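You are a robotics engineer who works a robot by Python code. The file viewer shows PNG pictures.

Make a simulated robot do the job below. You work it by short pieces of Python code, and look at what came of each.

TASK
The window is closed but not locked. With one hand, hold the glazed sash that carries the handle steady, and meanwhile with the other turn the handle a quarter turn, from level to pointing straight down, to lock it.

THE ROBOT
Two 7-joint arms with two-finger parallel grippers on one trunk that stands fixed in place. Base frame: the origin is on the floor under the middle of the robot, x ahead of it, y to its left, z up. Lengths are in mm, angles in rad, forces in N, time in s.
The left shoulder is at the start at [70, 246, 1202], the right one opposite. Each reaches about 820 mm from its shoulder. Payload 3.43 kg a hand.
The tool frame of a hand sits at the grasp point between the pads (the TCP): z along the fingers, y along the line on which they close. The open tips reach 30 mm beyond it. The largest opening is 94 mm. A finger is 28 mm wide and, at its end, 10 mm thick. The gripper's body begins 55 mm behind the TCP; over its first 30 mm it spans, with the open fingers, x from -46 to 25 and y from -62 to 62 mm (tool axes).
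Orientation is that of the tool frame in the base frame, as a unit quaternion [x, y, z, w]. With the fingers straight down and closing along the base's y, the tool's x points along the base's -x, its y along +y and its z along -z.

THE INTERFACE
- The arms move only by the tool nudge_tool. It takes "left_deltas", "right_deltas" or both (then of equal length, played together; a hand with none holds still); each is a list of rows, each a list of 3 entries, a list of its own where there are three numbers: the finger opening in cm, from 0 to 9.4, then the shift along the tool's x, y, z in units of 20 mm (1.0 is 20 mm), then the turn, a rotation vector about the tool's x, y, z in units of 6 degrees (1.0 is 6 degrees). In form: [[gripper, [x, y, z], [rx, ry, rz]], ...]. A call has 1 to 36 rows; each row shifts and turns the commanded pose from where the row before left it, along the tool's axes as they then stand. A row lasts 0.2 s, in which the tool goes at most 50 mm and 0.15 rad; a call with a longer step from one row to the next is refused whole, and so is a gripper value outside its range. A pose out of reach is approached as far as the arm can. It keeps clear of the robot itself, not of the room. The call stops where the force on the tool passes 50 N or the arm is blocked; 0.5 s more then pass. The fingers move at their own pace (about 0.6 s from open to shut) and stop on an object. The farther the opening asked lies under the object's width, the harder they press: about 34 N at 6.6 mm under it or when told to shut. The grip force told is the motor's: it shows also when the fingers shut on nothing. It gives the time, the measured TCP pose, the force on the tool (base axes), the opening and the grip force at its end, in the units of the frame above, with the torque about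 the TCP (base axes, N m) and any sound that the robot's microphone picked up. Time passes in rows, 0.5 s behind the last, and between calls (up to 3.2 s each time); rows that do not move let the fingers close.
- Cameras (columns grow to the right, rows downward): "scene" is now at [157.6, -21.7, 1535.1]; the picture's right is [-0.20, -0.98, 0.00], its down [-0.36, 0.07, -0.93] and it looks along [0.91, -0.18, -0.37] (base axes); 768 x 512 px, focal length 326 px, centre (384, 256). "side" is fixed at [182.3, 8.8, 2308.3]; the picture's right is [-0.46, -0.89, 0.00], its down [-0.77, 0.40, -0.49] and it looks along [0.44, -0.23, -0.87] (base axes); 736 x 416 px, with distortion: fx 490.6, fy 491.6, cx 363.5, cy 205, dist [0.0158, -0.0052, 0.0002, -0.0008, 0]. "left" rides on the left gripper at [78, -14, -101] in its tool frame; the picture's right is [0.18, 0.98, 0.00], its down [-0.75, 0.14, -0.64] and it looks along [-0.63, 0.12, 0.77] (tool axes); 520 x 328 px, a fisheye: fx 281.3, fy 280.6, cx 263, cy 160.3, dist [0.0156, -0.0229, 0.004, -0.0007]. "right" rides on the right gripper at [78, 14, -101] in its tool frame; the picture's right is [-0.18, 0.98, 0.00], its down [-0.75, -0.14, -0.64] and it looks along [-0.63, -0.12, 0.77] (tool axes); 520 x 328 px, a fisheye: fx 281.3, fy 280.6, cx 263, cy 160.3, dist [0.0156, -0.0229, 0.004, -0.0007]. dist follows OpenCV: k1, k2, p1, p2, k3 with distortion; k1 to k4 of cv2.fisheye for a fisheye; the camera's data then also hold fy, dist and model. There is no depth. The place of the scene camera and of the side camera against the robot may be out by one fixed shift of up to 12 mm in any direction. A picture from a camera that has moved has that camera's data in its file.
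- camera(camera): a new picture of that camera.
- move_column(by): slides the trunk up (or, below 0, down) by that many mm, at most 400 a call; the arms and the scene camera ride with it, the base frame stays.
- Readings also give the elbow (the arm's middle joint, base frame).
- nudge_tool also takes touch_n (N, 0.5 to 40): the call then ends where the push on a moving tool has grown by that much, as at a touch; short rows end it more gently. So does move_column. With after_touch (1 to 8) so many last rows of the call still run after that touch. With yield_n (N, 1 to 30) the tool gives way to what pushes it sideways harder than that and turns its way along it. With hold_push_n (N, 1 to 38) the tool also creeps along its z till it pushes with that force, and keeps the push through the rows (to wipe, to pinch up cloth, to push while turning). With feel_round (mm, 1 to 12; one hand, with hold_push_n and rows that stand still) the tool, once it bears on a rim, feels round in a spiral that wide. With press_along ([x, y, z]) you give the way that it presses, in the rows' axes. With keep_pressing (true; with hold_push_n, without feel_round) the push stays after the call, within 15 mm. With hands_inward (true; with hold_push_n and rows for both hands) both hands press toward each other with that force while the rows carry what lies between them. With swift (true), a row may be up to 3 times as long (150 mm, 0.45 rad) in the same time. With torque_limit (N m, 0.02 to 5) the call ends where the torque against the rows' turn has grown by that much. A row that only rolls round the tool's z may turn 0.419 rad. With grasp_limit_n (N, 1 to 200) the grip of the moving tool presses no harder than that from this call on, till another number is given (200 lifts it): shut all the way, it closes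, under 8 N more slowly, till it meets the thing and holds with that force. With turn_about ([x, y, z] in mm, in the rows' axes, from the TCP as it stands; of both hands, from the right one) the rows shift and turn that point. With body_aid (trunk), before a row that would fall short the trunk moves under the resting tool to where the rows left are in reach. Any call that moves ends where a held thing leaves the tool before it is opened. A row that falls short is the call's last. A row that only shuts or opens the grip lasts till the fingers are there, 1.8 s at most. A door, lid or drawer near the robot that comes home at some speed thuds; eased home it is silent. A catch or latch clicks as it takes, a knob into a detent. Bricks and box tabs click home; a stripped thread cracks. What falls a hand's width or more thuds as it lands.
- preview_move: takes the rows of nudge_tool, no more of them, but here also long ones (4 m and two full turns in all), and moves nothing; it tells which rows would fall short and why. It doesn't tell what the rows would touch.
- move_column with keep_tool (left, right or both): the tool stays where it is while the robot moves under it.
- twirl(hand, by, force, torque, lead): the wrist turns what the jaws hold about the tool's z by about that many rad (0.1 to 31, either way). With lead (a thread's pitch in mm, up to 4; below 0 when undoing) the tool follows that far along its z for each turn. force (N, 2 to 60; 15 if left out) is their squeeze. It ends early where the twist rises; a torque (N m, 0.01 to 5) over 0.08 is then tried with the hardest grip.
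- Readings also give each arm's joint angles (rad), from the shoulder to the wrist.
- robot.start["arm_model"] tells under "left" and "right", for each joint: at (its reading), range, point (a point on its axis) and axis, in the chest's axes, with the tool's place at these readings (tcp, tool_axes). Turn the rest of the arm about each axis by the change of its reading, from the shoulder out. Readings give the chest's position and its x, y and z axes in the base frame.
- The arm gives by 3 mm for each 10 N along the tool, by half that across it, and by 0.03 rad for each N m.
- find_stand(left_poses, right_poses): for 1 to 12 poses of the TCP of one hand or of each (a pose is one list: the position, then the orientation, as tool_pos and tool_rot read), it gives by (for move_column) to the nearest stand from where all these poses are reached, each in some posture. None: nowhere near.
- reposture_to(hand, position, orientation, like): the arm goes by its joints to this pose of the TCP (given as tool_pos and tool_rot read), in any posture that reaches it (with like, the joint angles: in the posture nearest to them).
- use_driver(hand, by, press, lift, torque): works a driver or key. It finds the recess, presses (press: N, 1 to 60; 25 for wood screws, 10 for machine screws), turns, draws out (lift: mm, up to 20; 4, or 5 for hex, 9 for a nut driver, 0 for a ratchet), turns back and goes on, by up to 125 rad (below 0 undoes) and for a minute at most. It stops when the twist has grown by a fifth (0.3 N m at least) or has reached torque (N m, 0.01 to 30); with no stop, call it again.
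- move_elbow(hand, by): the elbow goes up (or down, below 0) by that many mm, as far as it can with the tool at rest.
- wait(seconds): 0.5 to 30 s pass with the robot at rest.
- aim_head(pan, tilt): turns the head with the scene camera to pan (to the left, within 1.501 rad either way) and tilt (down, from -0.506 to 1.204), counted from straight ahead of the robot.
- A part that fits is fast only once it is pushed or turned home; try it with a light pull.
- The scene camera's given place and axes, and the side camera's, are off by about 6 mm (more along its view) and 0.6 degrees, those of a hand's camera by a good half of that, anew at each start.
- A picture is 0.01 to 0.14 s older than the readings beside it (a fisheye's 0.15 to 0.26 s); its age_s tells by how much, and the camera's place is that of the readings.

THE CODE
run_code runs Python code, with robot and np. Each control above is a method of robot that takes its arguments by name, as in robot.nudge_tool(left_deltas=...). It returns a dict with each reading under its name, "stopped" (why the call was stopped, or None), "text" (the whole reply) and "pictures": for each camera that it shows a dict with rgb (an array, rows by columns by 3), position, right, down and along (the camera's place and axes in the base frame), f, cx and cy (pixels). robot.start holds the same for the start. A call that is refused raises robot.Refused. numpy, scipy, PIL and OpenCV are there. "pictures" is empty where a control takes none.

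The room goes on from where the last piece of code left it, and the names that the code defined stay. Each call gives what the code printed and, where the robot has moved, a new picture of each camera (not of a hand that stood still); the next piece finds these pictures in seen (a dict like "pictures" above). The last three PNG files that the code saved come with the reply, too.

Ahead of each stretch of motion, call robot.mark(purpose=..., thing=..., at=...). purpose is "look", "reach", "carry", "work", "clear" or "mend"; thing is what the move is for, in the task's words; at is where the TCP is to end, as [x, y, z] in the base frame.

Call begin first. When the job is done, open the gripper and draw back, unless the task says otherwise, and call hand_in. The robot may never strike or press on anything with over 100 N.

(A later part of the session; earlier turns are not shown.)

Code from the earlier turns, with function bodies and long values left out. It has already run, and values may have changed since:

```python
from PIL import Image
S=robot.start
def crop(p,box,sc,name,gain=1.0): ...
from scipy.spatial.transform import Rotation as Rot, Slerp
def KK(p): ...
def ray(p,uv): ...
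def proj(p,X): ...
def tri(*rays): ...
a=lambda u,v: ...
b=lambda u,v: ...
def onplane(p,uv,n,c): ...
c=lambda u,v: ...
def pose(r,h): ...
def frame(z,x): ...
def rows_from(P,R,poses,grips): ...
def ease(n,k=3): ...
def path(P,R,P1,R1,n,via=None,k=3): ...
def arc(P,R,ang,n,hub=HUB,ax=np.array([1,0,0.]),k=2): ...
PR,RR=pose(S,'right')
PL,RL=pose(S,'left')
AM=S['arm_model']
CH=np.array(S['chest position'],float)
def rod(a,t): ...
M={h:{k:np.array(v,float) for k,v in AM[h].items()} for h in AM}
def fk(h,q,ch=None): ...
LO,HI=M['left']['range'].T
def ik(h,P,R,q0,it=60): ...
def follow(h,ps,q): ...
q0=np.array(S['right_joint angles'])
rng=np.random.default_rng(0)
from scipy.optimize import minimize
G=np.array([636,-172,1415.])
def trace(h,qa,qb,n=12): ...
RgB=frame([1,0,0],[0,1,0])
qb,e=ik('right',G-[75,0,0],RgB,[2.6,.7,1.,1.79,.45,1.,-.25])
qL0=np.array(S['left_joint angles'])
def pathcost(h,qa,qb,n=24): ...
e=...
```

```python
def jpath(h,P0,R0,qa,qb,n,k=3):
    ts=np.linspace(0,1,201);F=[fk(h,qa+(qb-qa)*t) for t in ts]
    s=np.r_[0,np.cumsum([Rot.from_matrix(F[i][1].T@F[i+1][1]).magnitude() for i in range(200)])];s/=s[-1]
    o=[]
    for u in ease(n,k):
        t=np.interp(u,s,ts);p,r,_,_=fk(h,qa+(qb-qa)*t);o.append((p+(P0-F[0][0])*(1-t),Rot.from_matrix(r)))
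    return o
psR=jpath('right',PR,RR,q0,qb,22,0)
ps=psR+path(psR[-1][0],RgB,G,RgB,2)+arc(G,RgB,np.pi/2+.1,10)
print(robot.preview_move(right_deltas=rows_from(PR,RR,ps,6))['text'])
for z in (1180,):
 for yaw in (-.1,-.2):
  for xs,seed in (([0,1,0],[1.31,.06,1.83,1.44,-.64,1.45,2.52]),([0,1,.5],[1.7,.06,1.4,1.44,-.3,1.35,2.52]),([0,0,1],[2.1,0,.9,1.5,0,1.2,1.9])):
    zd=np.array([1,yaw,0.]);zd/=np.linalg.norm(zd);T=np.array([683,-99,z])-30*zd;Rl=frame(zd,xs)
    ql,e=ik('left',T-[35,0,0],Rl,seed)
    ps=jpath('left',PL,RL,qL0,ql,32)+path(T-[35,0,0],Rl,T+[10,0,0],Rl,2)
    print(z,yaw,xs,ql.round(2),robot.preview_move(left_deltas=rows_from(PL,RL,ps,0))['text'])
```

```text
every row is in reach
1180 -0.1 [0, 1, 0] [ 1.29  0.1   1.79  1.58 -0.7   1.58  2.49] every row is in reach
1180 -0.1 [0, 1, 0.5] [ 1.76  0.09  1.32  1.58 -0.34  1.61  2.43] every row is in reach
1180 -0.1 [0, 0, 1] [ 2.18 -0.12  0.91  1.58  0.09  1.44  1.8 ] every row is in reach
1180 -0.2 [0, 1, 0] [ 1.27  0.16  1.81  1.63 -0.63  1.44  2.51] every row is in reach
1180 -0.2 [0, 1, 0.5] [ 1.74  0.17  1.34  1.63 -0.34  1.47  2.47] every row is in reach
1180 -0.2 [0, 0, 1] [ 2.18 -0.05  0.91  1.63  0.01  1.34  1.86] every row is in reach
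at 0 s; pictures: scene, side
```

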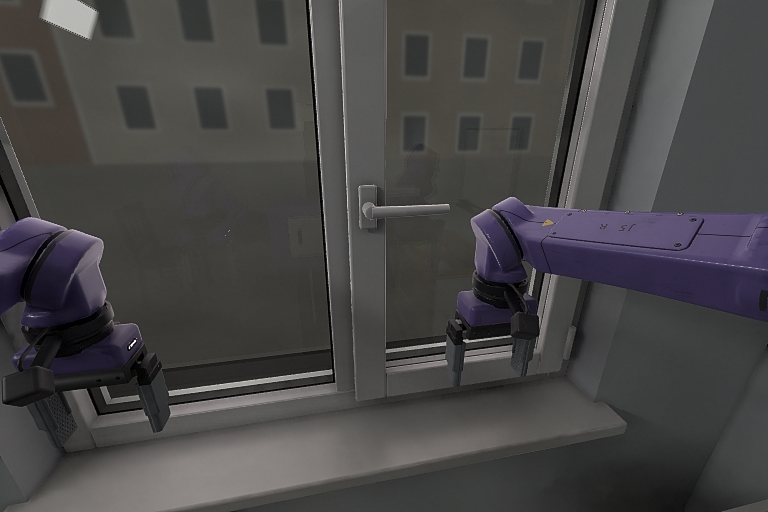

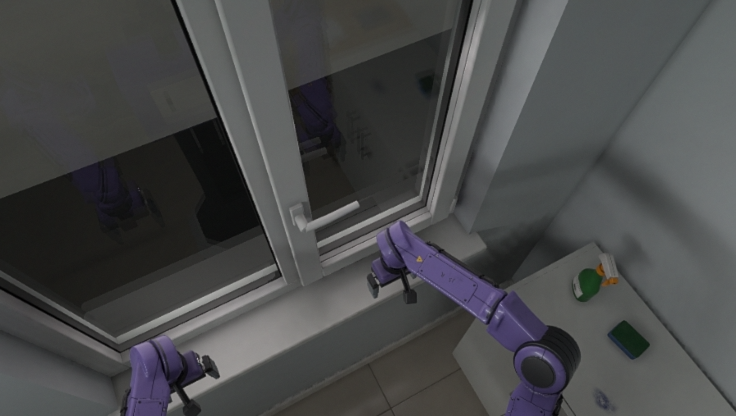

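```python
zd=np.array([1,-.12,0.]);zd/=np.linalg.norm(zd);Rl=frame(zd,[0,1,0])
TL=np.array([683,-104,1175.])-30*zd
ql,e=ik('left',TL-[32,0,0],Rl,[1.31,.1,1.8,1.5,-.64,1.5,2.5])
psL=jpath('left',PL,RL,qL0,ql,36,3); psR=jpath('right',PR,RR,q0,qb,36,3)
# left: nearly straight TCP path, easing in toward the sash
lin=path(PL,RL,TL-[32,0,0],Rl,36,via=[560,20,1190],k=3)
psL=[(l[0],r) for l,(p,r) in zip(lin,psL)]
corn=np.array([[x,y,30] for x in(-14,14) for y in(-57,57)]+[[x,y,-55] for x in(-46,25) for y in(-62,62)]+[[x,y,-85] for x in(60,105) for y in(-40,40)])
for h,ps in (('L',psL),('R',psR)):
    print(h,[int((p+r.apply(corn))[:,0].max()) for p,r in ps])
gL=np.clip(np.linspace(9.4,-2,36),0,9.4);gR=np.r_[np.full(24,9.4),np.linspace(9.0,5.0,9),np.full(3,5.0)]
rowsL=rows_from(PL,RL,psL,gL);rowsR=rows_from(PR,RR,psR,gR)
for rr in (rowsL,rowsR): print(max(np.linalg.norm(r[1])*20 for r in rr),max(np.radians(np.linalg.norm(r[2])*6) for r in rr))
print(robot.preview_move(left_deltas=rowsL,right_deltas=rowsR)['text'])
a_=psR[1::2]+path(psR[-1][0],RgB,G,RgB,2)+arc(G,RgB,np.pi/2+.1,10)
b_=psL[1::2]+[(TL,Rl)]*12
print(robot.preview_move(left_deltas=rows_from(PL,RL,b_,0),right_deltas=rows_from(PR,RR,a_,5))['text'])
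```

```text
L [565, 568, 572, 577, 581, 585, 589, 593, 596, 598, 601, 602, 603, 606, 611, 616, 621, 625, 629, 633, 636, 639, 642, 644, 646, 647, 648, 649, 651, 652, 652, 653, 653, 652, 652, 652]
R [566, 571, 577, 584, 590, 595, 599, 601, 602, 608, 613, 617, 621, 624, 629, 632, 634, 635, 635, 635, 633, 631, 629, 626, 623, 619, 620, 621, 621, 618, 615, 609, 603, 597, 593, 590]
13.66357001676731 0.07455821271531007
13.093688793115216 0.1426415305484703
every row is in reach
every row is in reach
at 0 s; pictures: scene, side
```

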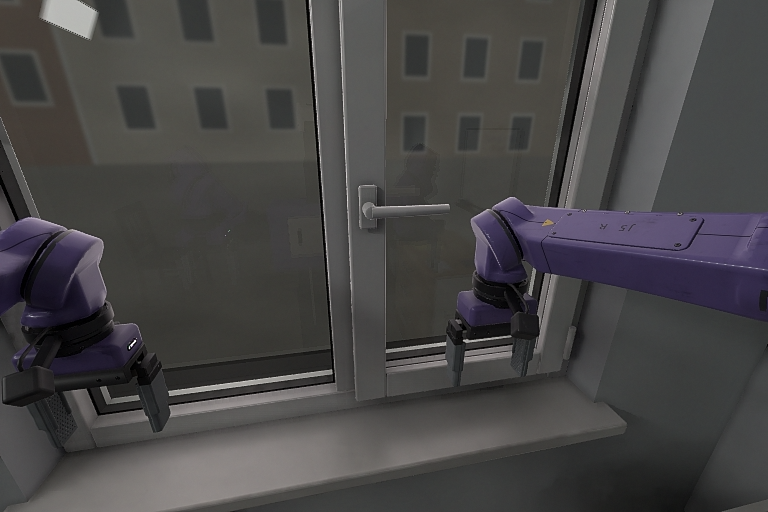

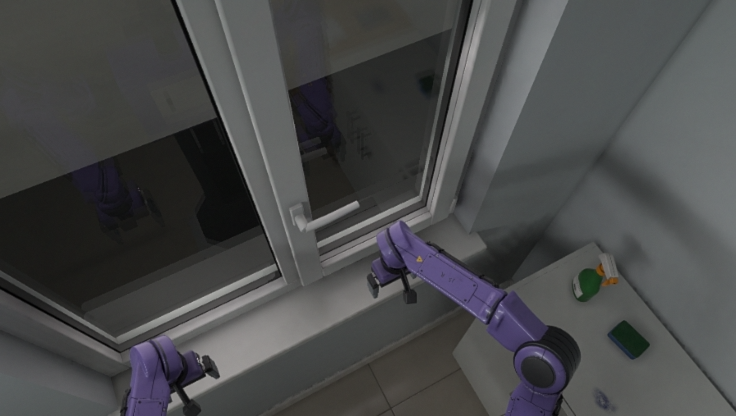

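```python
lin=path(PR,RR,G-[75,0,0],RgB,36,via=[550,-240,1270],k=3)
psR2=[(l[0],r) for l,(p,r) in zip(lin,psR)]
print([int((p+r.apply(corn))[:,0].max()) for p,r in psR2])
rowsR=rows_from(PR,RR,psR2,gR)
t1=robot.preview_move(left_deltas=rowsL,right_deltas=rowsR)['text']
a_=psR2[1::2]+path(psR2[-1][0],RgB,G,RgB,2)+arc(G,RgB,np.pi/2+.1,10)
t2=robot.preview_move(left_deltas=rows_from(PL,RL,b_,0),right_deltas=rows_from(PR,RR,a_,5))['text']
print(t1,t2)
if t1==t2=='every row is in reach':
    robot.mark(purpose='reach',thing='the handle (right hand) and the glazed sash (left hand)',at=[float(v) for v in psR2[-1][0]])
    r=robot.nudge_tool(left_deltas=rowsL,right_deltas=rowsR);print(r['text'])
```

```text
[566, 570, 576, 582, 587, 591, 593, 593, 592, 596, 600, 602, 602, 604, 606, 607, 607, 607, 605, 603, 601, 598, 595, 592, 590, 587, 590, 593, 595, 596, 596, 595, 594, 592, 591, 591]
every row is in reach every row is in reach
time: 7.8
left_tool_pos: [622.9, -100.4, 1174.9]
left_tool_rot: [0.528, 0.47, 0.47, 0.529]
left_force: [0.6, -0.7, -0.8]
left_wrist_torque: [-0.02, -0.02, 0.02]
left_opening: 0.0
left_gripper_force: 26.5
left_joint angles: [1.852, 0.051, 1.215, 1.553, -0.248, 1.548, 3.023]
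left_elbow: [352.3, 233.8, 1272.4]
right_tool_pos: [560.2, -172.7, 1414.7]
right_tool_rot: [0.502, 0.498, 0.501, 0.499]
right_force: [0.2, -0.2, -0.6]
right_wrist_torque: [-0.02, 0.0, 0.04]
right_opening: 50.3
right_gripper_force: 0.1
right_joint angles: [2.686, 0.838, 1.028, 2.051, 0.45, 1.199, -0.356]
right_elbow: [177.1, -446.5, 1384.8]
left joints allow a turn about the tool's z of: [2.094, -0.873]
right joints allow a turn about the tool's z of: [4.363, -2.793]
trunk travel left (down, up): [-782.0, 58.0]
chest position: [0.7, -0.9, 1201.8]
chest axes: [[1.0, 0.0, -0.0004], [0.0, 1.0, 0.0003], [0.0004, -0.0003, 1.0]]
head pan, tilt: [-0.199, 0.375]
at 8 s; pictures: scene, right, left, side
```

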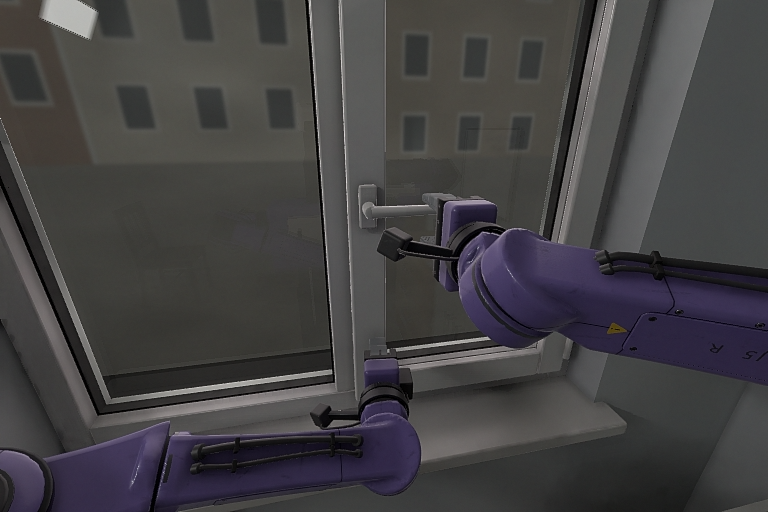

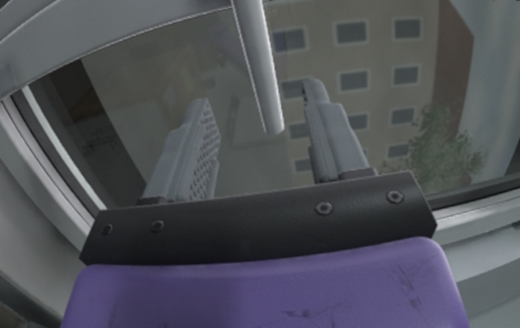

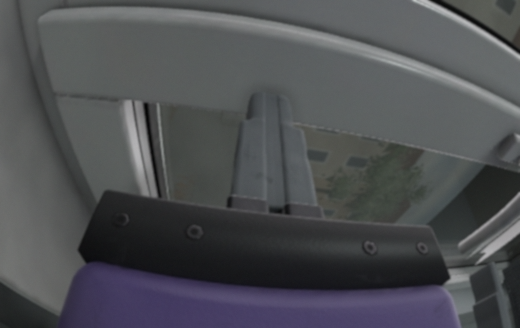

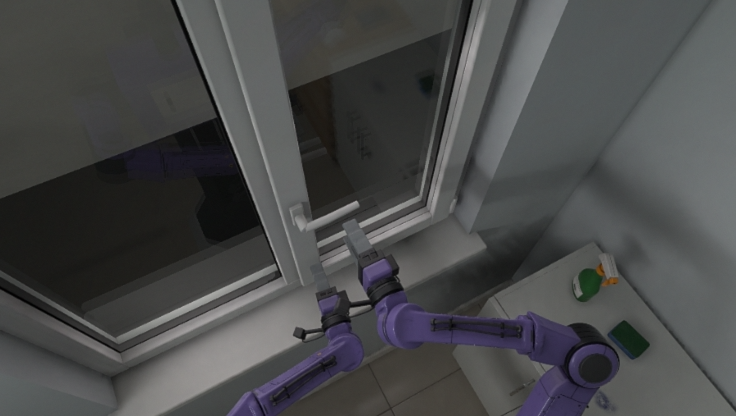

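```python
from PIL import ImageDraw
V1=dict(seen);r1=r
def overlay(p,lines,name,sc_=3,box=None,gain=1.5):
    H,W=p['rgb'].shape[:2];box=box or (0,0,W,H)
    im=Image.fromarray(np.clip(p['rgb']*gain,0,255).astype(np.uint8)).crop(box);im=im.resize((im.width*sc_,im.height*sc_),Image.BICUBIC);d=ImageDraw.Draw(im)
    for A,B in lines:
        X=np.linspace(A,B,30);uv=(proj(p,X)+.5-box[:2])*sc_
        d.line([tuple(u) for u in uv],fill=(255,0,0),width=1)
    im.save(name)
lines=[([636,-98,1415],[637,-220,1415]),([637,-220,1407],[637,-220,1423]),([636,-98,1415],[672,-98,1415]),([683,-69,1002],[683,-69,1600]),([683,-130,1002],[683,-130,1600]),([683,-69,1002],[683,-540,1002]),([672,-83,1381],[672,-111,1381]),([672,-111,1381],[672,-111,1448]),([672,-83,1381],[672,-83,1448])]
overlay(V1['right'],lines,'a.png');overlay(V1['left'],lines,'b.png')
```

```text
at 8 s; pictures: a.png, b.png
```

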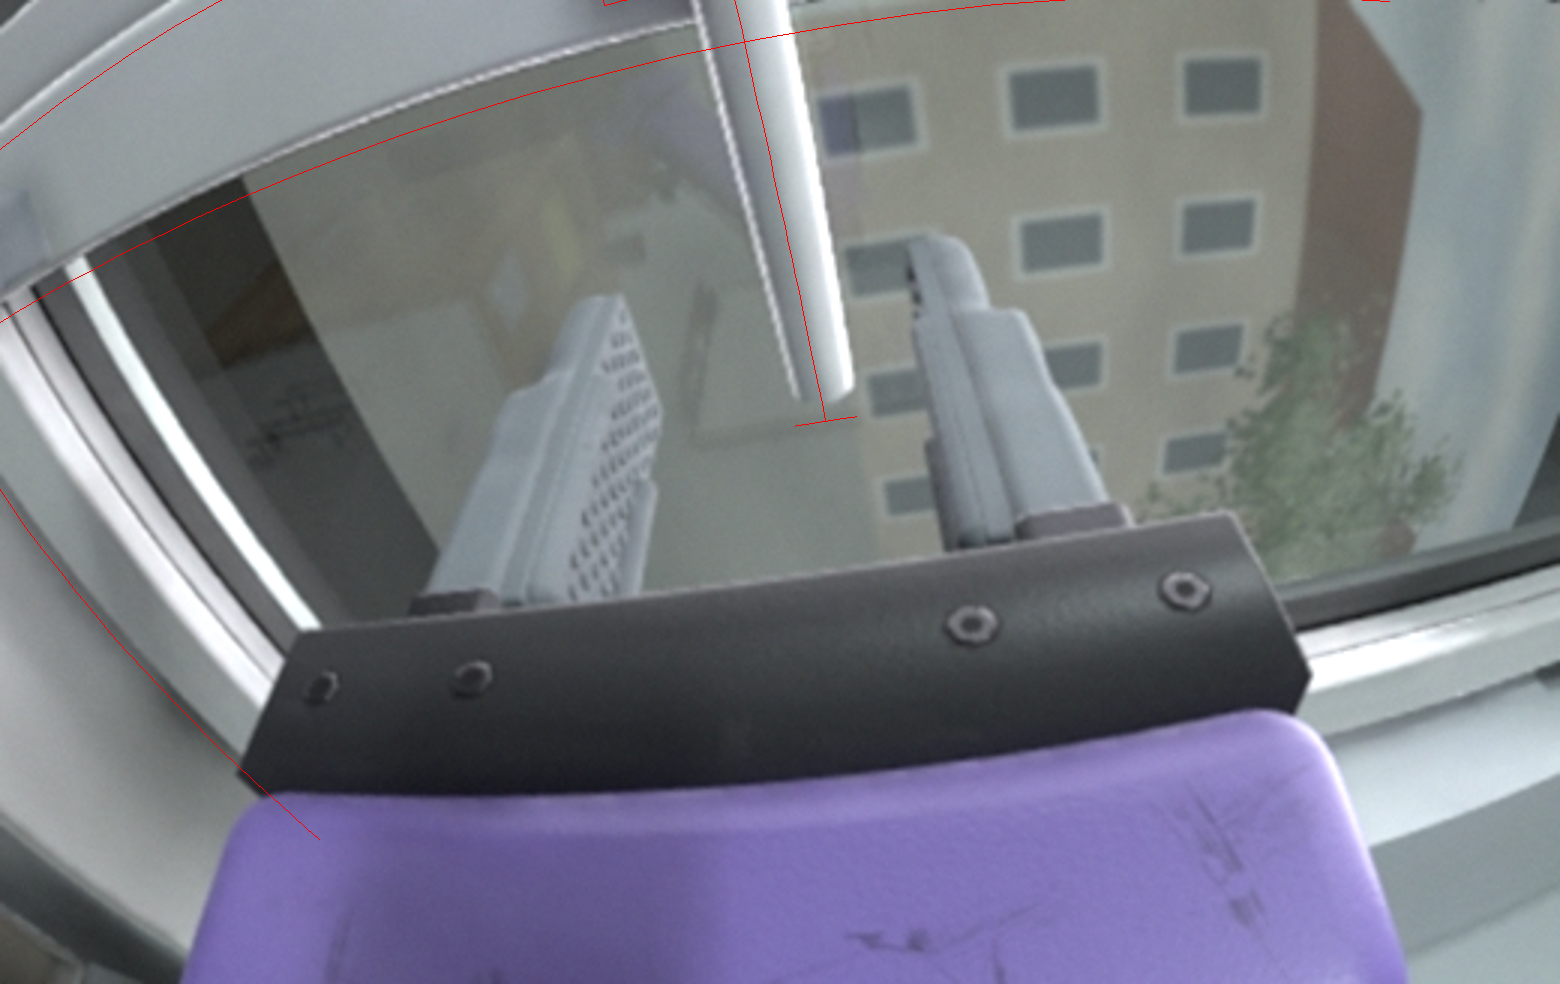

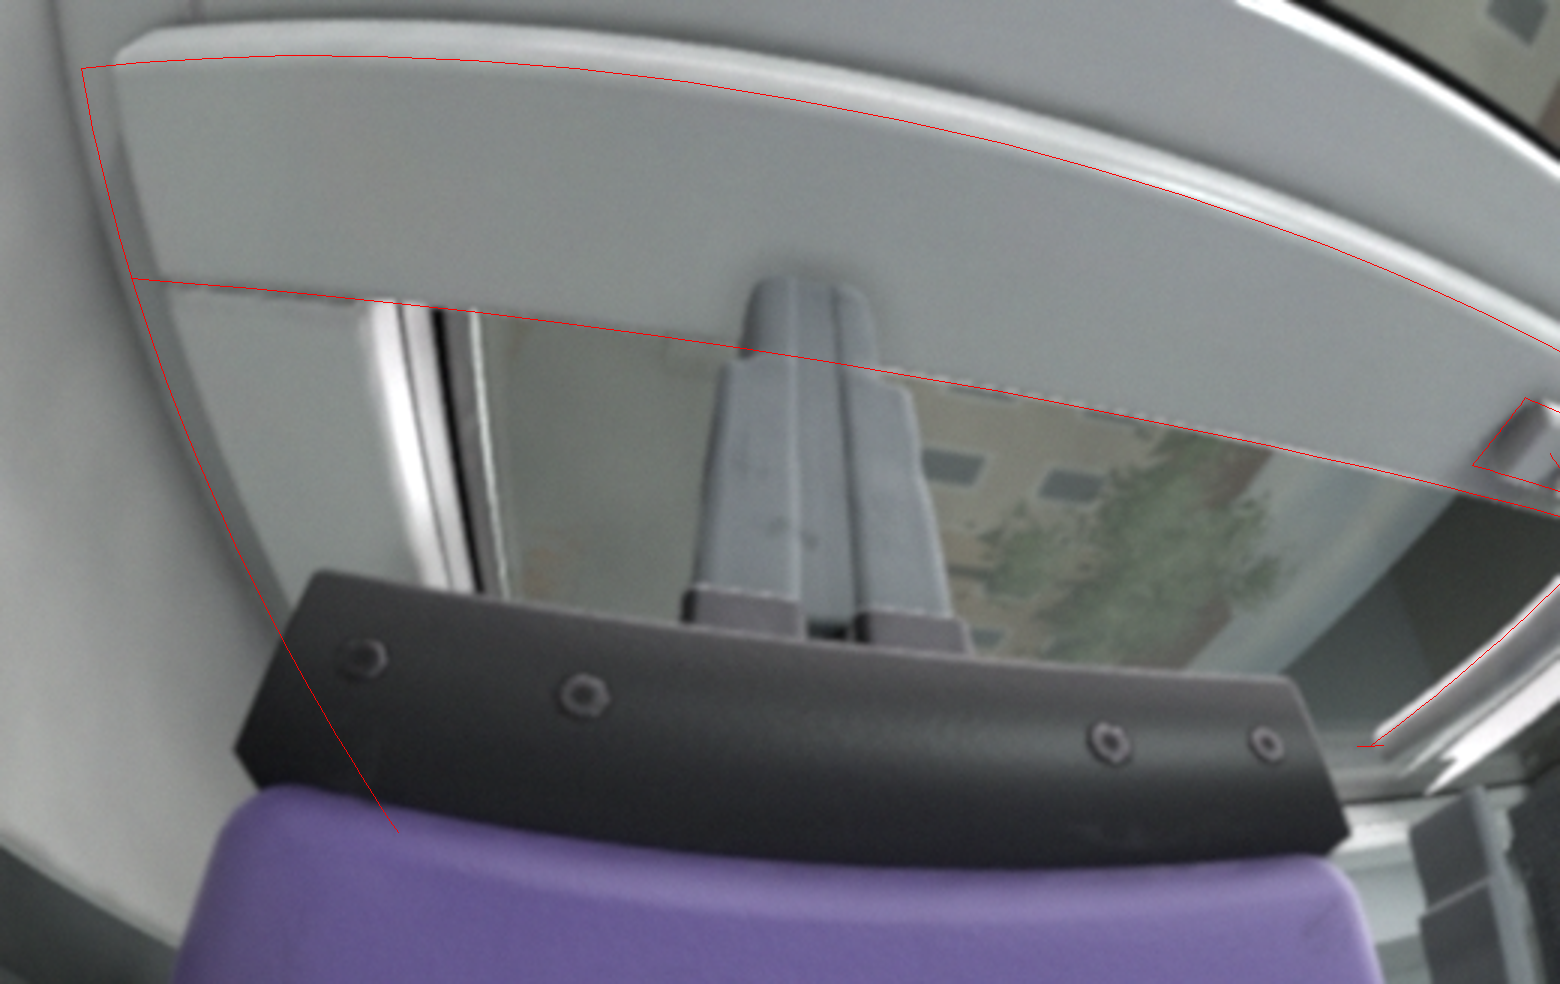

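```python
robot.mark(purpose='reach',thing='the glazed sash that carries the handle',at=[650,-104,1175])
r=robot.nudge_tool(left_deltas=[[0,[0,0,.25],[0,0,0]]]*3+[[0,[0,0,.15],[0,0,0]]]*9,touch_n=4);print(r['text'])
if r['stopped'] and r['left_tool_pos'][0]>638:
    rt=r
    robot.mark(purpose='work',thing='hold the glazed sash steady',at=[float(v) for v in r['left_tool_pos']])
    r=robot.nudge_tool(left_deltas=[[0,[0,0,0],[0,0,0]]]*4,hold_push_n=16,keep_pressing=True);print(r['text'])
```

```text
time: 9.6
left_tool_pos: [641.0, -102.4, 1173.9]
left_tool_rot: [0.528, 0.469, 0.47, 0.53]
left_force: [0.6, 0.1, -0.3]
left_wrist_torque: [0.0, 0.01, -0.02]
left_opening: 0.0
left_gripper_force: 26.3
left_joint angles: [1.702, 0.065, 1.358, 1.466, -0.346, 1.497, 2.904]
left_elbow: [359.5, 235.5, 1234.3]
right_tool_pos: [559.9, -172.9, 1414.7]
right_tool_rot: [0.499, 0.5, 0.499, 0.502]
right_force: [-0.1, 0.4, -0.6]
right_wrist_torque: [0.02, -0.01, 0.02]
right_opening: 50.3
right_gripper_force: 0.1
right_joint angles: [2.688, 0.838, 1.025, 2.049, 0.454, 1.196, -0.365]
right_elbow: [177.1, -446.5, 1384.8]
left joints allow a turn about the tool's z of: [2.618, -0.873]
trunk travel left (down, up): [-782.0, 58.0]
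chest position: [0.3, -0.7, 1201.7]
chest axes: [[1.0, 0.0001, 0.0], [-0.0001, 1.0, 0.0001], [0.0, -0.0001, 1.0]]
head pan, tilt: [-0.199, 0.375]
stopped in row 7 (left hand): the force on the tool changed by as much as was asked; the commanded pose now lies on the row's line, as far along as the tool got
time: 10.7
left_tool_pos: [641.0, -102.6, 1174.0]
left_tool_rot: [0.527, 0.471, 0.47, 0.529]
left_force: [-14.3, 2.8, -2.6]
left_mean force: [-9.3, 1.34, -2.03]
left_still pressing with: 16
left_wrist_torque: [-0.03, 0.1, 0.2]
left_opening: 0.0
left_gripper_force: 26.3
left_joint angles: [1.695, 0.059, 1.36, 1.449, -0.339, 1.485, 2.906]
left_elbow: [358.7, 233.9, 1232.0]
right_tool_pos: [557.5, -172.0, 1417.3]
right_tool_rot: [0.499, 0.5, 0.5, 0.502]
right_force: [-0.3, -0.7, 0.5]
right_mean force: [-0.16, -0.23, -0.03]
right_wrist_torque: [0.01, -0.01, 0.02]
right_opening: 50.3
right_gripper_force: 0.0
right_joint angles: [2.688, 0.838, 1.025, 2.049, 0.454, 1.196, -0.365]
right_elbow: [177.1, -446.5, 1384.8]
left joints allow a turn about the tool's z of: [2.618, -0.873]
trunk travel left (down, up): [-782.0, 58.0]
chest position: [-3.2, -0.4, 1202.1]
chest axes: [[1.0, 0.0, 0.0029], [0.0, 1.0, -0.0004], [-0.0029, 0.0004, 1.0]]
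head pan, tilt: [-0.199, 0.375]
at 11 s; pictures: scene, right, left, side
```

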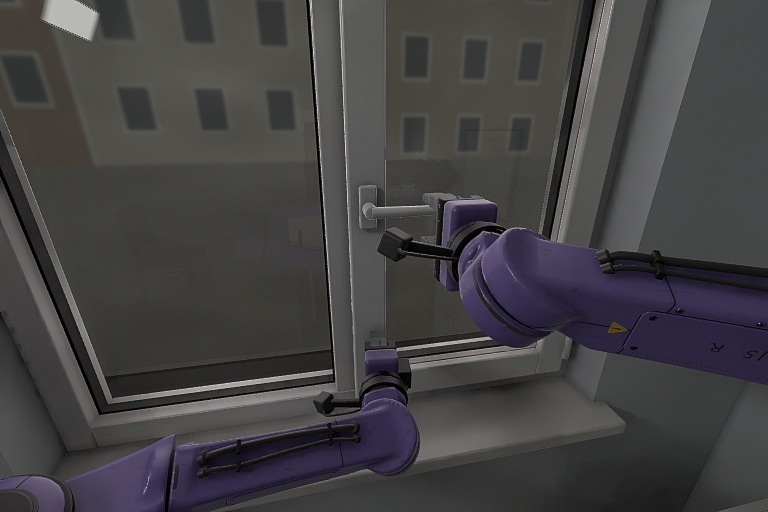

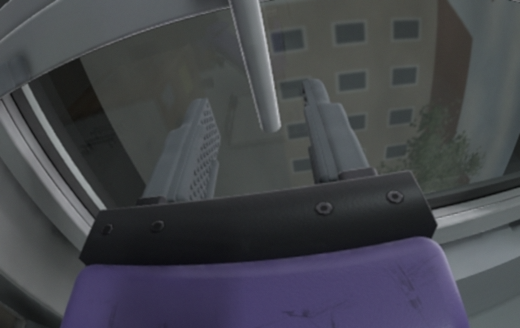

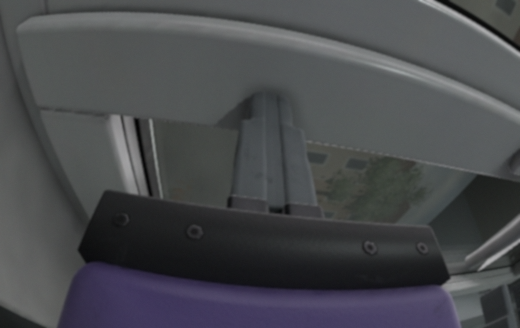

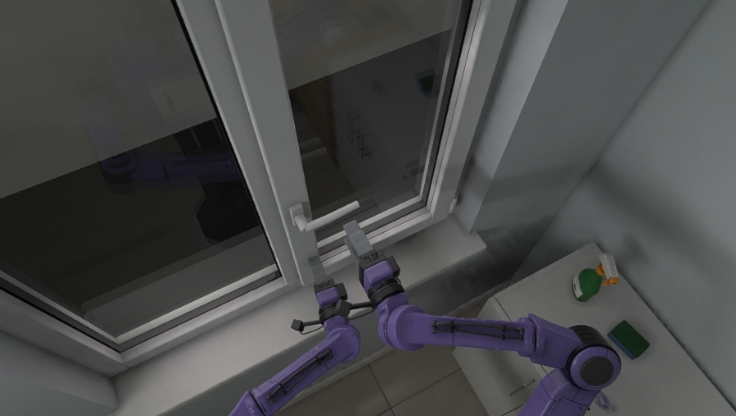

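```python
V2=dict(seen);r2=r
c3=lambda u,v:(u/3-.5,v/3-.5)
for uv in [(690,24),(400,115),(200,196)]: print('R stile inner',onplane(V1['right'],c3(*uv),[1,0,0],672.5))
for uv in [(170,10),(60,85)]: print('R stile outer',onplane(V1['right'],c3(*uv),[1,0,0],672.5))
for uv in [(600,326),(1000,385),(1300,450)]: print('L stile inner',onplane(V1['left'],c3(*uv),[1,0,0],672.5))
for uv in [(600,75),(1000,148),(1300,240)]: print('L stile outer',onplane(V1['left'],c3(*uv),[1,0,0],672.5))
print('tip',tri(ray(V1['right'],c3(824,388)),ray(V1['left'],c3(1385,742))))
for x in (624,627,630): print(x,onplane(V1['right'],c3(824,388),[1,0,0],x),onplane(V1['right'],c3(742,10),[1,0,0],x))
sh=np.array([-10.5,6,0])
L2=[(np.array(A)+sh,np.array(B)+sh) for A,B in lines]
overlay(V2['right'],L2,'a.png');overlay(V2['left'],L2,'b.png')
def fingers(r,h):
    P,R=pose(r,h);w=r[h+'_opening']/2;o=[]
    for s in (-1,1):
        c=[P+R.apply([x,s*y,30]) for x,y in((-14,w),(14,w),(14,w+10),(-14,w+10))]
        o+=[(c[i],c[(i+1)%4]) for i in range(4)]+[(k,k+R.apply([0,0,-30])) for k in c]
    return o
overlay(V2['side'],fingers(r2,'left')+fingers(r2,'right'),'c.png',9,(280,190,400,300))
```

```text
R stile inner [ 672.5   -120.846 1400.061]
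R stile inner [ 672.5   -122.697 1318.82 ]
R stile inner [ 672.5   -122.221 1242.175]
R stile outer [ 672.5    -64.73  1258.469]
R stile outer [ 672.5    -64.683 1202.762]
L stile inner [ 672.5   -121.325 1135.552]
L stile inner [ 672.5   -119.974 1223.286]
L stile inner [ 672.5   -121.041 1311.785]
L stile outer [ 672.5    -65.776 1132.385]
L stile outer [ 672.5    -66.055 1204.514]
L stile outer [ 672.5    -66.004 1274.307]
tip (array([ 635.55 , -210.896, 1415.538]), [1.9, 1.9])
624 [ 624.    -201.148 1417.226] [ 624.    -114.025 1416.899]
627 [ 627.    -203.127 1416.996] [ 627.    -114.401 1416.663]
630 [ 630.    -205.107 1416.766] [ 630.    -114.777 1416.427]
at 11 s; pictures: a.png, b.png, c.png
```

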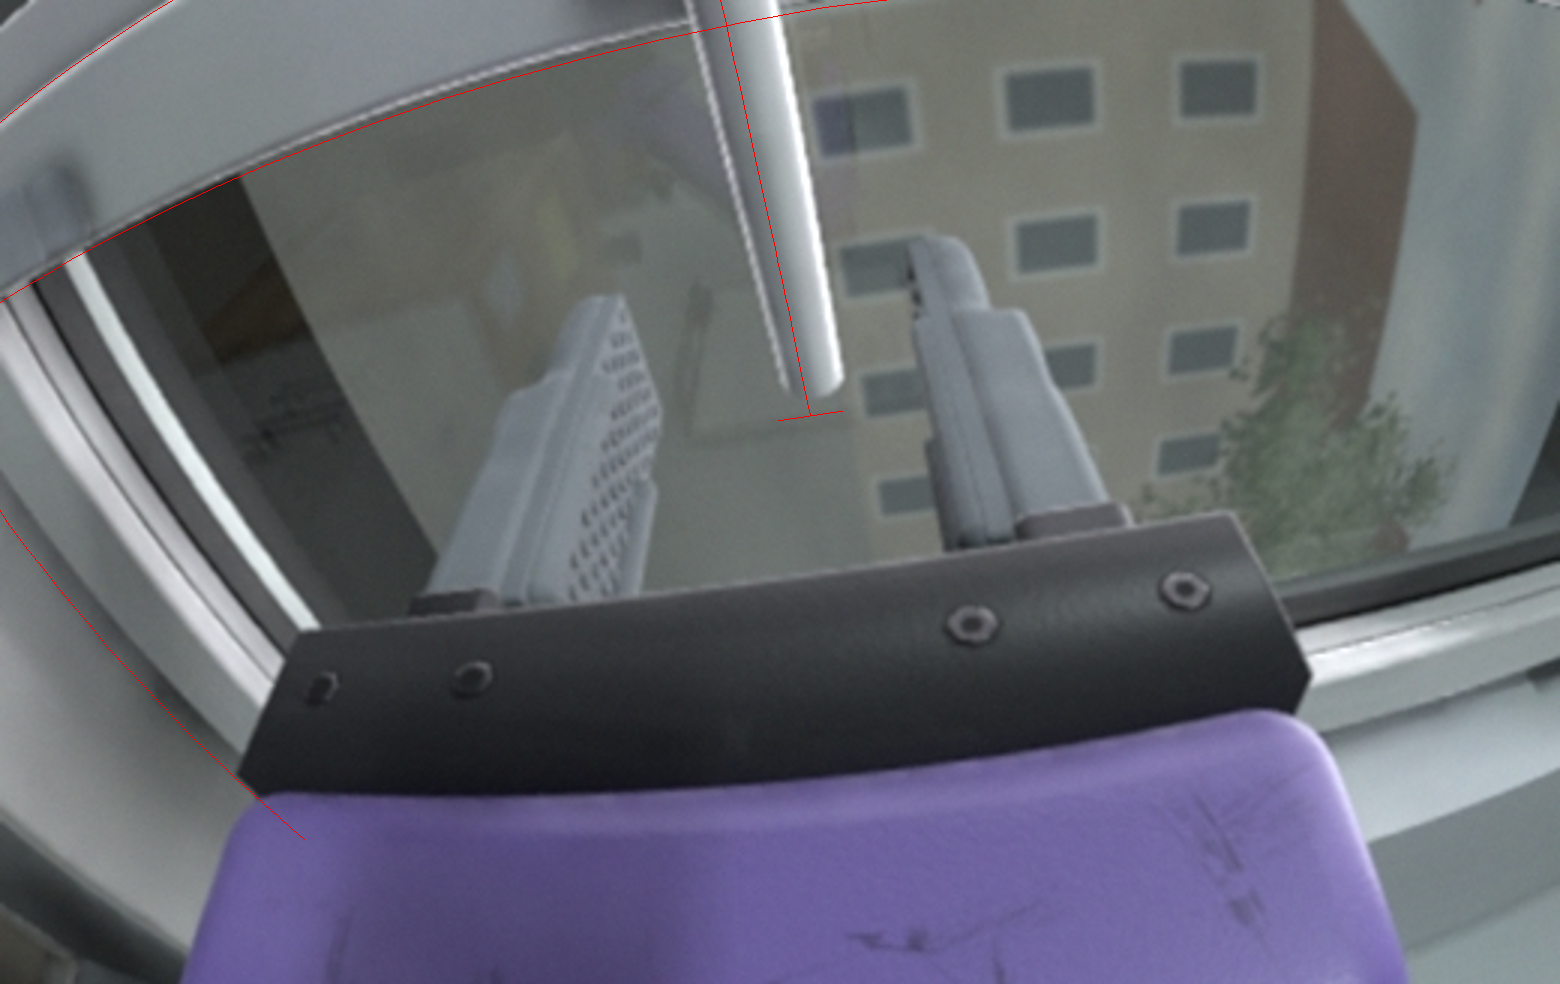

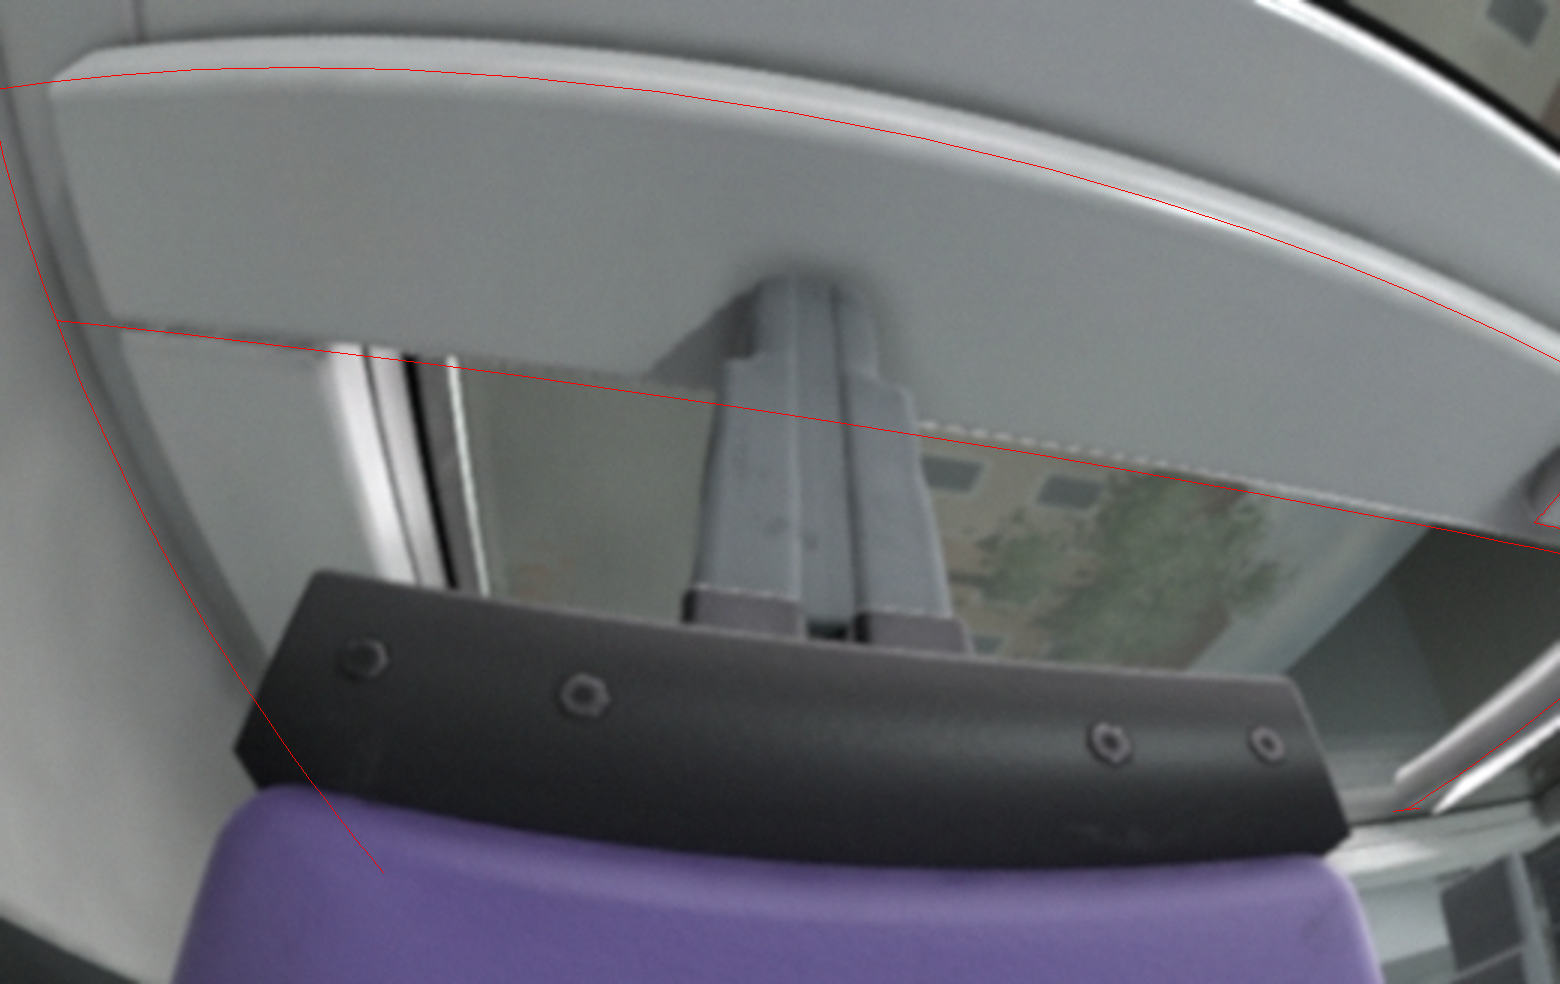

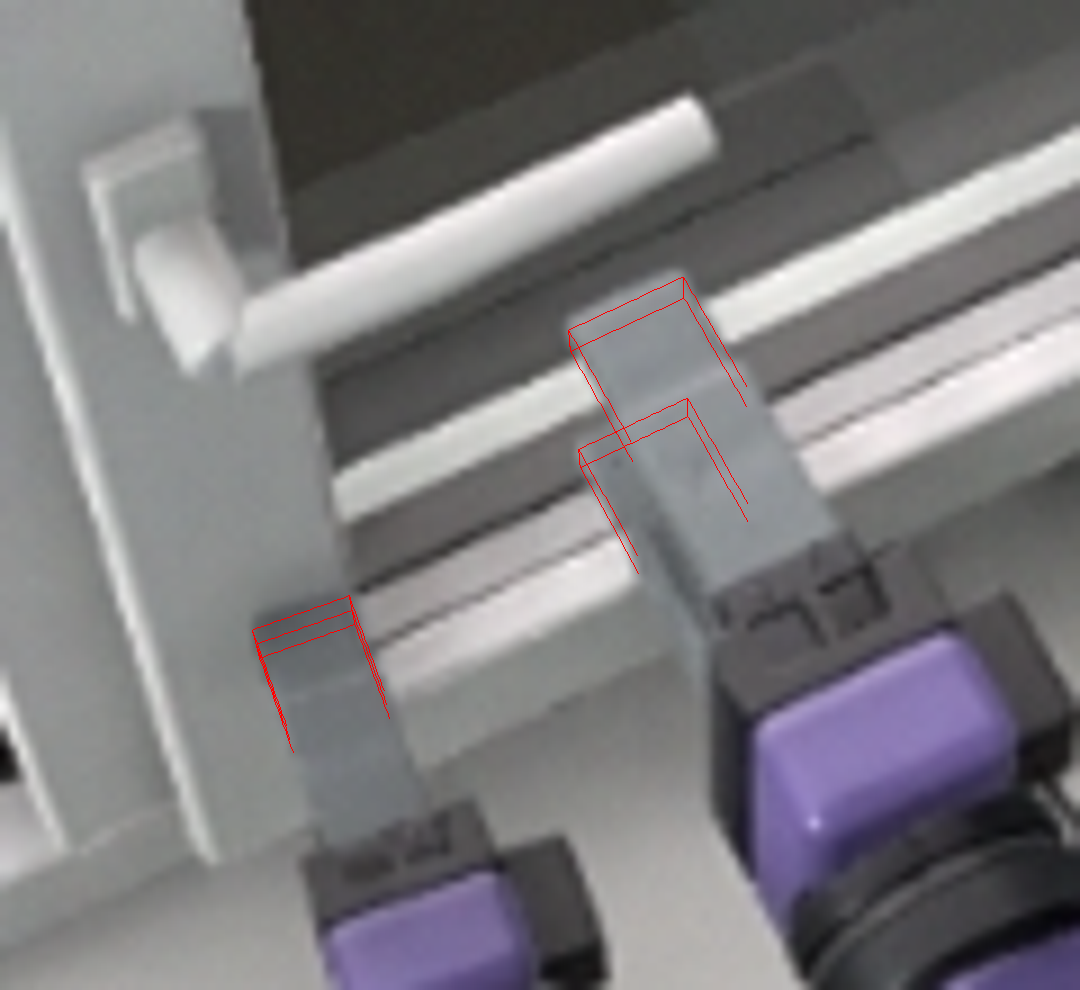

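```python
HUB=np.array([631,-93.3,1416.5]);G=np.array([629,-168,1416.5])
P,R=pose(r,'right')
ps=path(P,R,G,RgB,7,k=2)
rows=rows_from(P,R,ps,[5,5,5,4.6,4.2,3.8,3.4])+[[3.4,[0,0,0],[0,0,0]],[0,[0,0,0],[0,0,0]],[0,[0,0,0],[0,0,0]]]
robot.mark(purpose='reach',thing='the handle',at=[float(v) for v in G])
r=robot.nudge_tool(right_deltas=rows);print(r['text'])
```

```text
time: 13.6
left_tool_pos: [641.0, -102.6, 1174.0]
left_tool_rot: [0.527, 0.471, 0.47, 0.529]
left_force: [-15.5, 2.9, -2.7]
left_mean force: [-15.83, 2.58, -2.56]
left_still pressing with: 16
left_wrist_torque: [0.01, 0.09, 0.25]
left_opening: 0.0
left_gripper_force: 26.2
left_joint angles: [1.695, 0.058, 1.361, 1.447, -0.34, 1.487, 2.904]
left_elbow: [360.4, 234.8, 1230.3]
right_tool_pos: [631.0, -166.9, 1418.2]
right_tool_rot: [0.499, 0.5, 0.499, 0.503]
right_force: [2.7, -0.4, 4.2]
right_mean force: [0.8, -0.07, 1.21]
right_wrist_torque: [0.01, 0.08, 0.06]
right_opening: 21.6
right_gripper_force: 33.9
right_joint angles: [2.536, 0.702, 1.033, 1.789, 0.443, 1.051, -0.318]
right_elbow: [218.1, -414.9, 1387.0]
right joints allow a turn about the tool's z of: [4.363, -3.316]
trunk travel left (down, up): [-782.0, 58.0]
chest position: [-3.3, -0.3, 1202.1]
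chest axes: [[1.0, 0.0, 0.0031], [0.0, 1.0, -0.0005], [-0.0031, 0.0005, 1.0]]
head pan, tilt: [-0.199, 0.375]
at 14 s; pictures: scene, right, side
```

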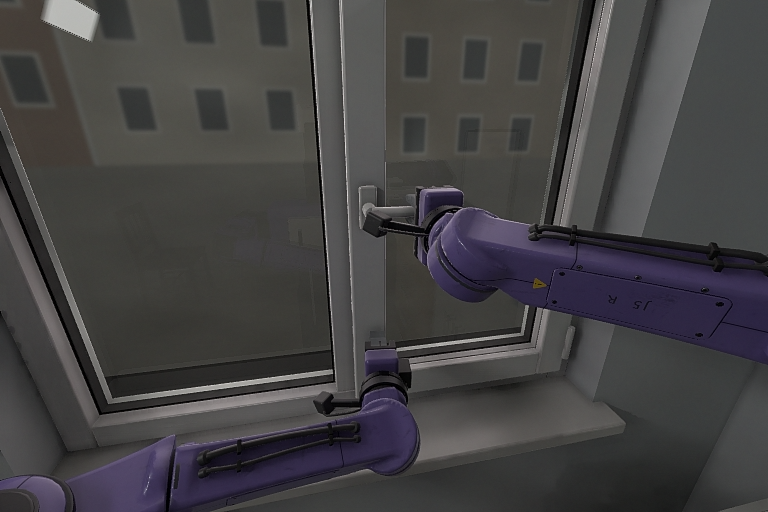

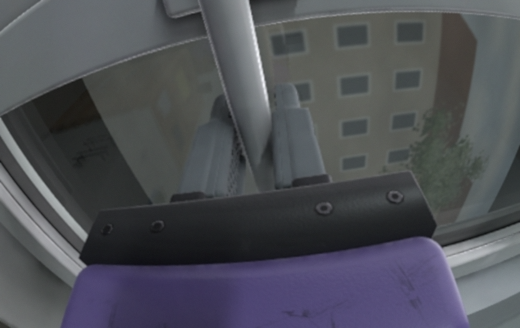

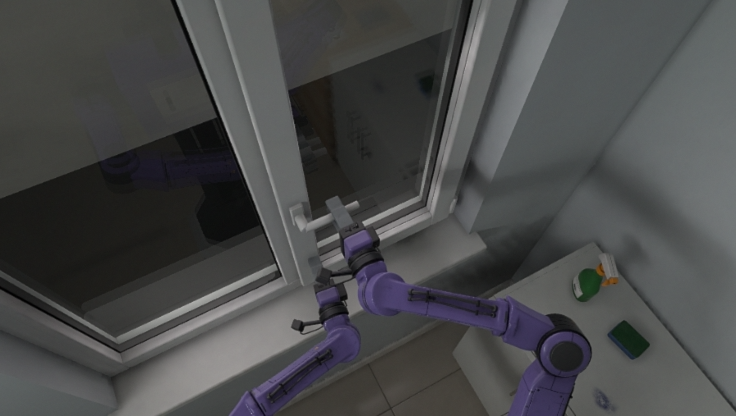

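```python
HUB=np.array([631,-93.3,1418.2]);rg=r
P,R=pose(r,'right')
ps=arc(P,R,np.pi/2,20,hub=HUB,k=2)
rows=rows_from(P,R,ps,0)
t=robot.preview_move(right_deltas=rows)['text'];print(t,ps[-1][0])
if t=='every row is in reach':
    robot.mark(purpose='work',thing='turn the handle a quarter turn down',at=[float(v) for v in ps[-1][0]])
    r=robot.nudge_tool(right_deltas=rows);print(r['text'])
    print(pose(r,'right')[1].as_matrix())
```

```text
every row is in reach [ 631.   -93.3 1344.6]
time: 18.0
left_tool_pos: [642.2, -107.9, 1176.4]
left_tool_rot: [0.526, 0.47, 0.475, 0.527]
left_force: [-17.2, 7.9, -0.3]
left_still pressing with: 16
left_wrist_torque: [0.02, 0.01, 0.46]
left_opening: 0.0
left_gripper_force: 26.7
left_joint angles: [1.696, 0.056, 1.36, 1.445, -0.342, 1.497, 2.902]
left_elbow: [358.4, 234.7, 1231.9]
right_tool_pos: [630.0, -109.5, 1347.5]
right_tool_rot: [0.707, 0.005, 0.707, 0.013]
right_force: [4.9, -23.3, 9.0]
right_wrist_torque: [-1.08, -0.03, -0.05]
right_opening: 25.4
right_gripper_force: 34.2
right_joint angles: [2.086, 0.649, 1.408, 1.841, 0.056, 1.393, 1.098]
right_elbow: [286.9, -398.7, 1317.8]
right joints allow a turn about the tool's z of: [2.793, -5.411]
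trunk travel left (down, up): [-782.0, 58.0]
chest position: [-4.0, -4.7, 1201.1]
chest axes: [[1.0, -0.0006, 0.0034], [0.0006, 1.0, 0.0039], [-0.0034, -0.0039, 1.0]]
head pan, tilt: [-0.199, 0.375]
[[ 0.    -0.011  1.   ]
 [ 0.025 -1.    -0.011]
 [ 1.     0.025  0.   ]]
at 18 s; pictures: scene, right, left, side
```

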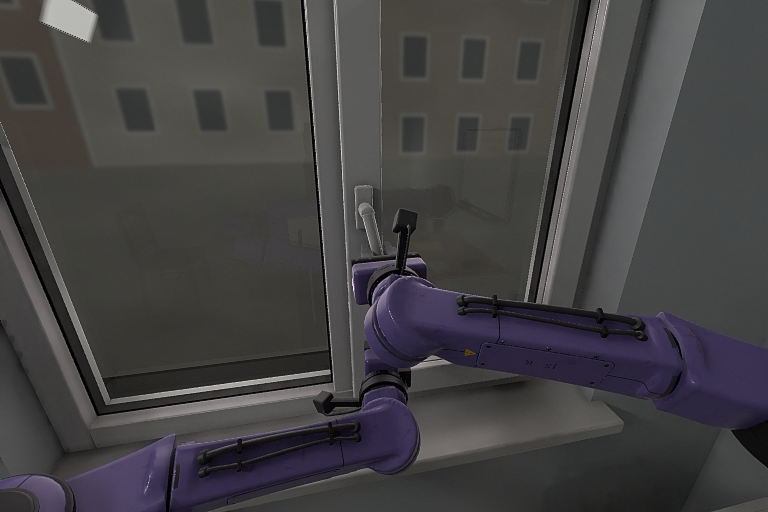

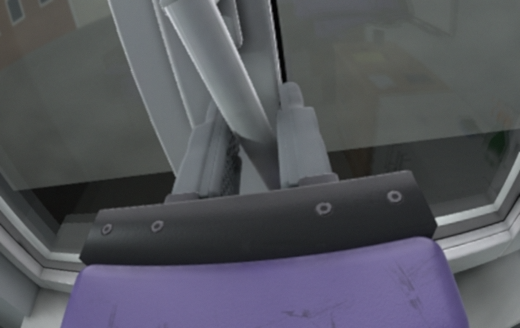

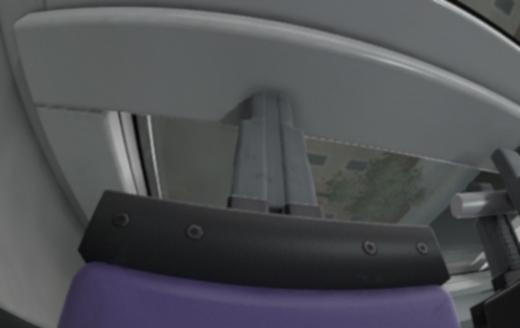

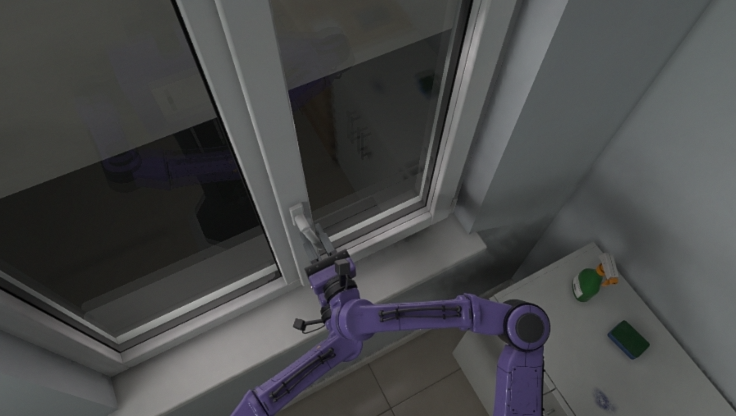

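```python
V3=dict(seen);r3=r
crop(V3['scene'],(330,175,410,285),9,'a.png',1.6)
def lever(ang,hub=HUB):
    d=np.array([0,-np.cos(np.radians(ang)),-np.sin(np.radians(ang))]);return (hub,hub+115*d)
overlay(V3['right'],[lever(77),lever(90),([672.5,-121,1100],[672.5,-121,1500]),([672.5,-65.5,1100],[672.5,-65.5,1500])],'b.png')
```

```text
at 18 s; pictures: a.png, b.png
```

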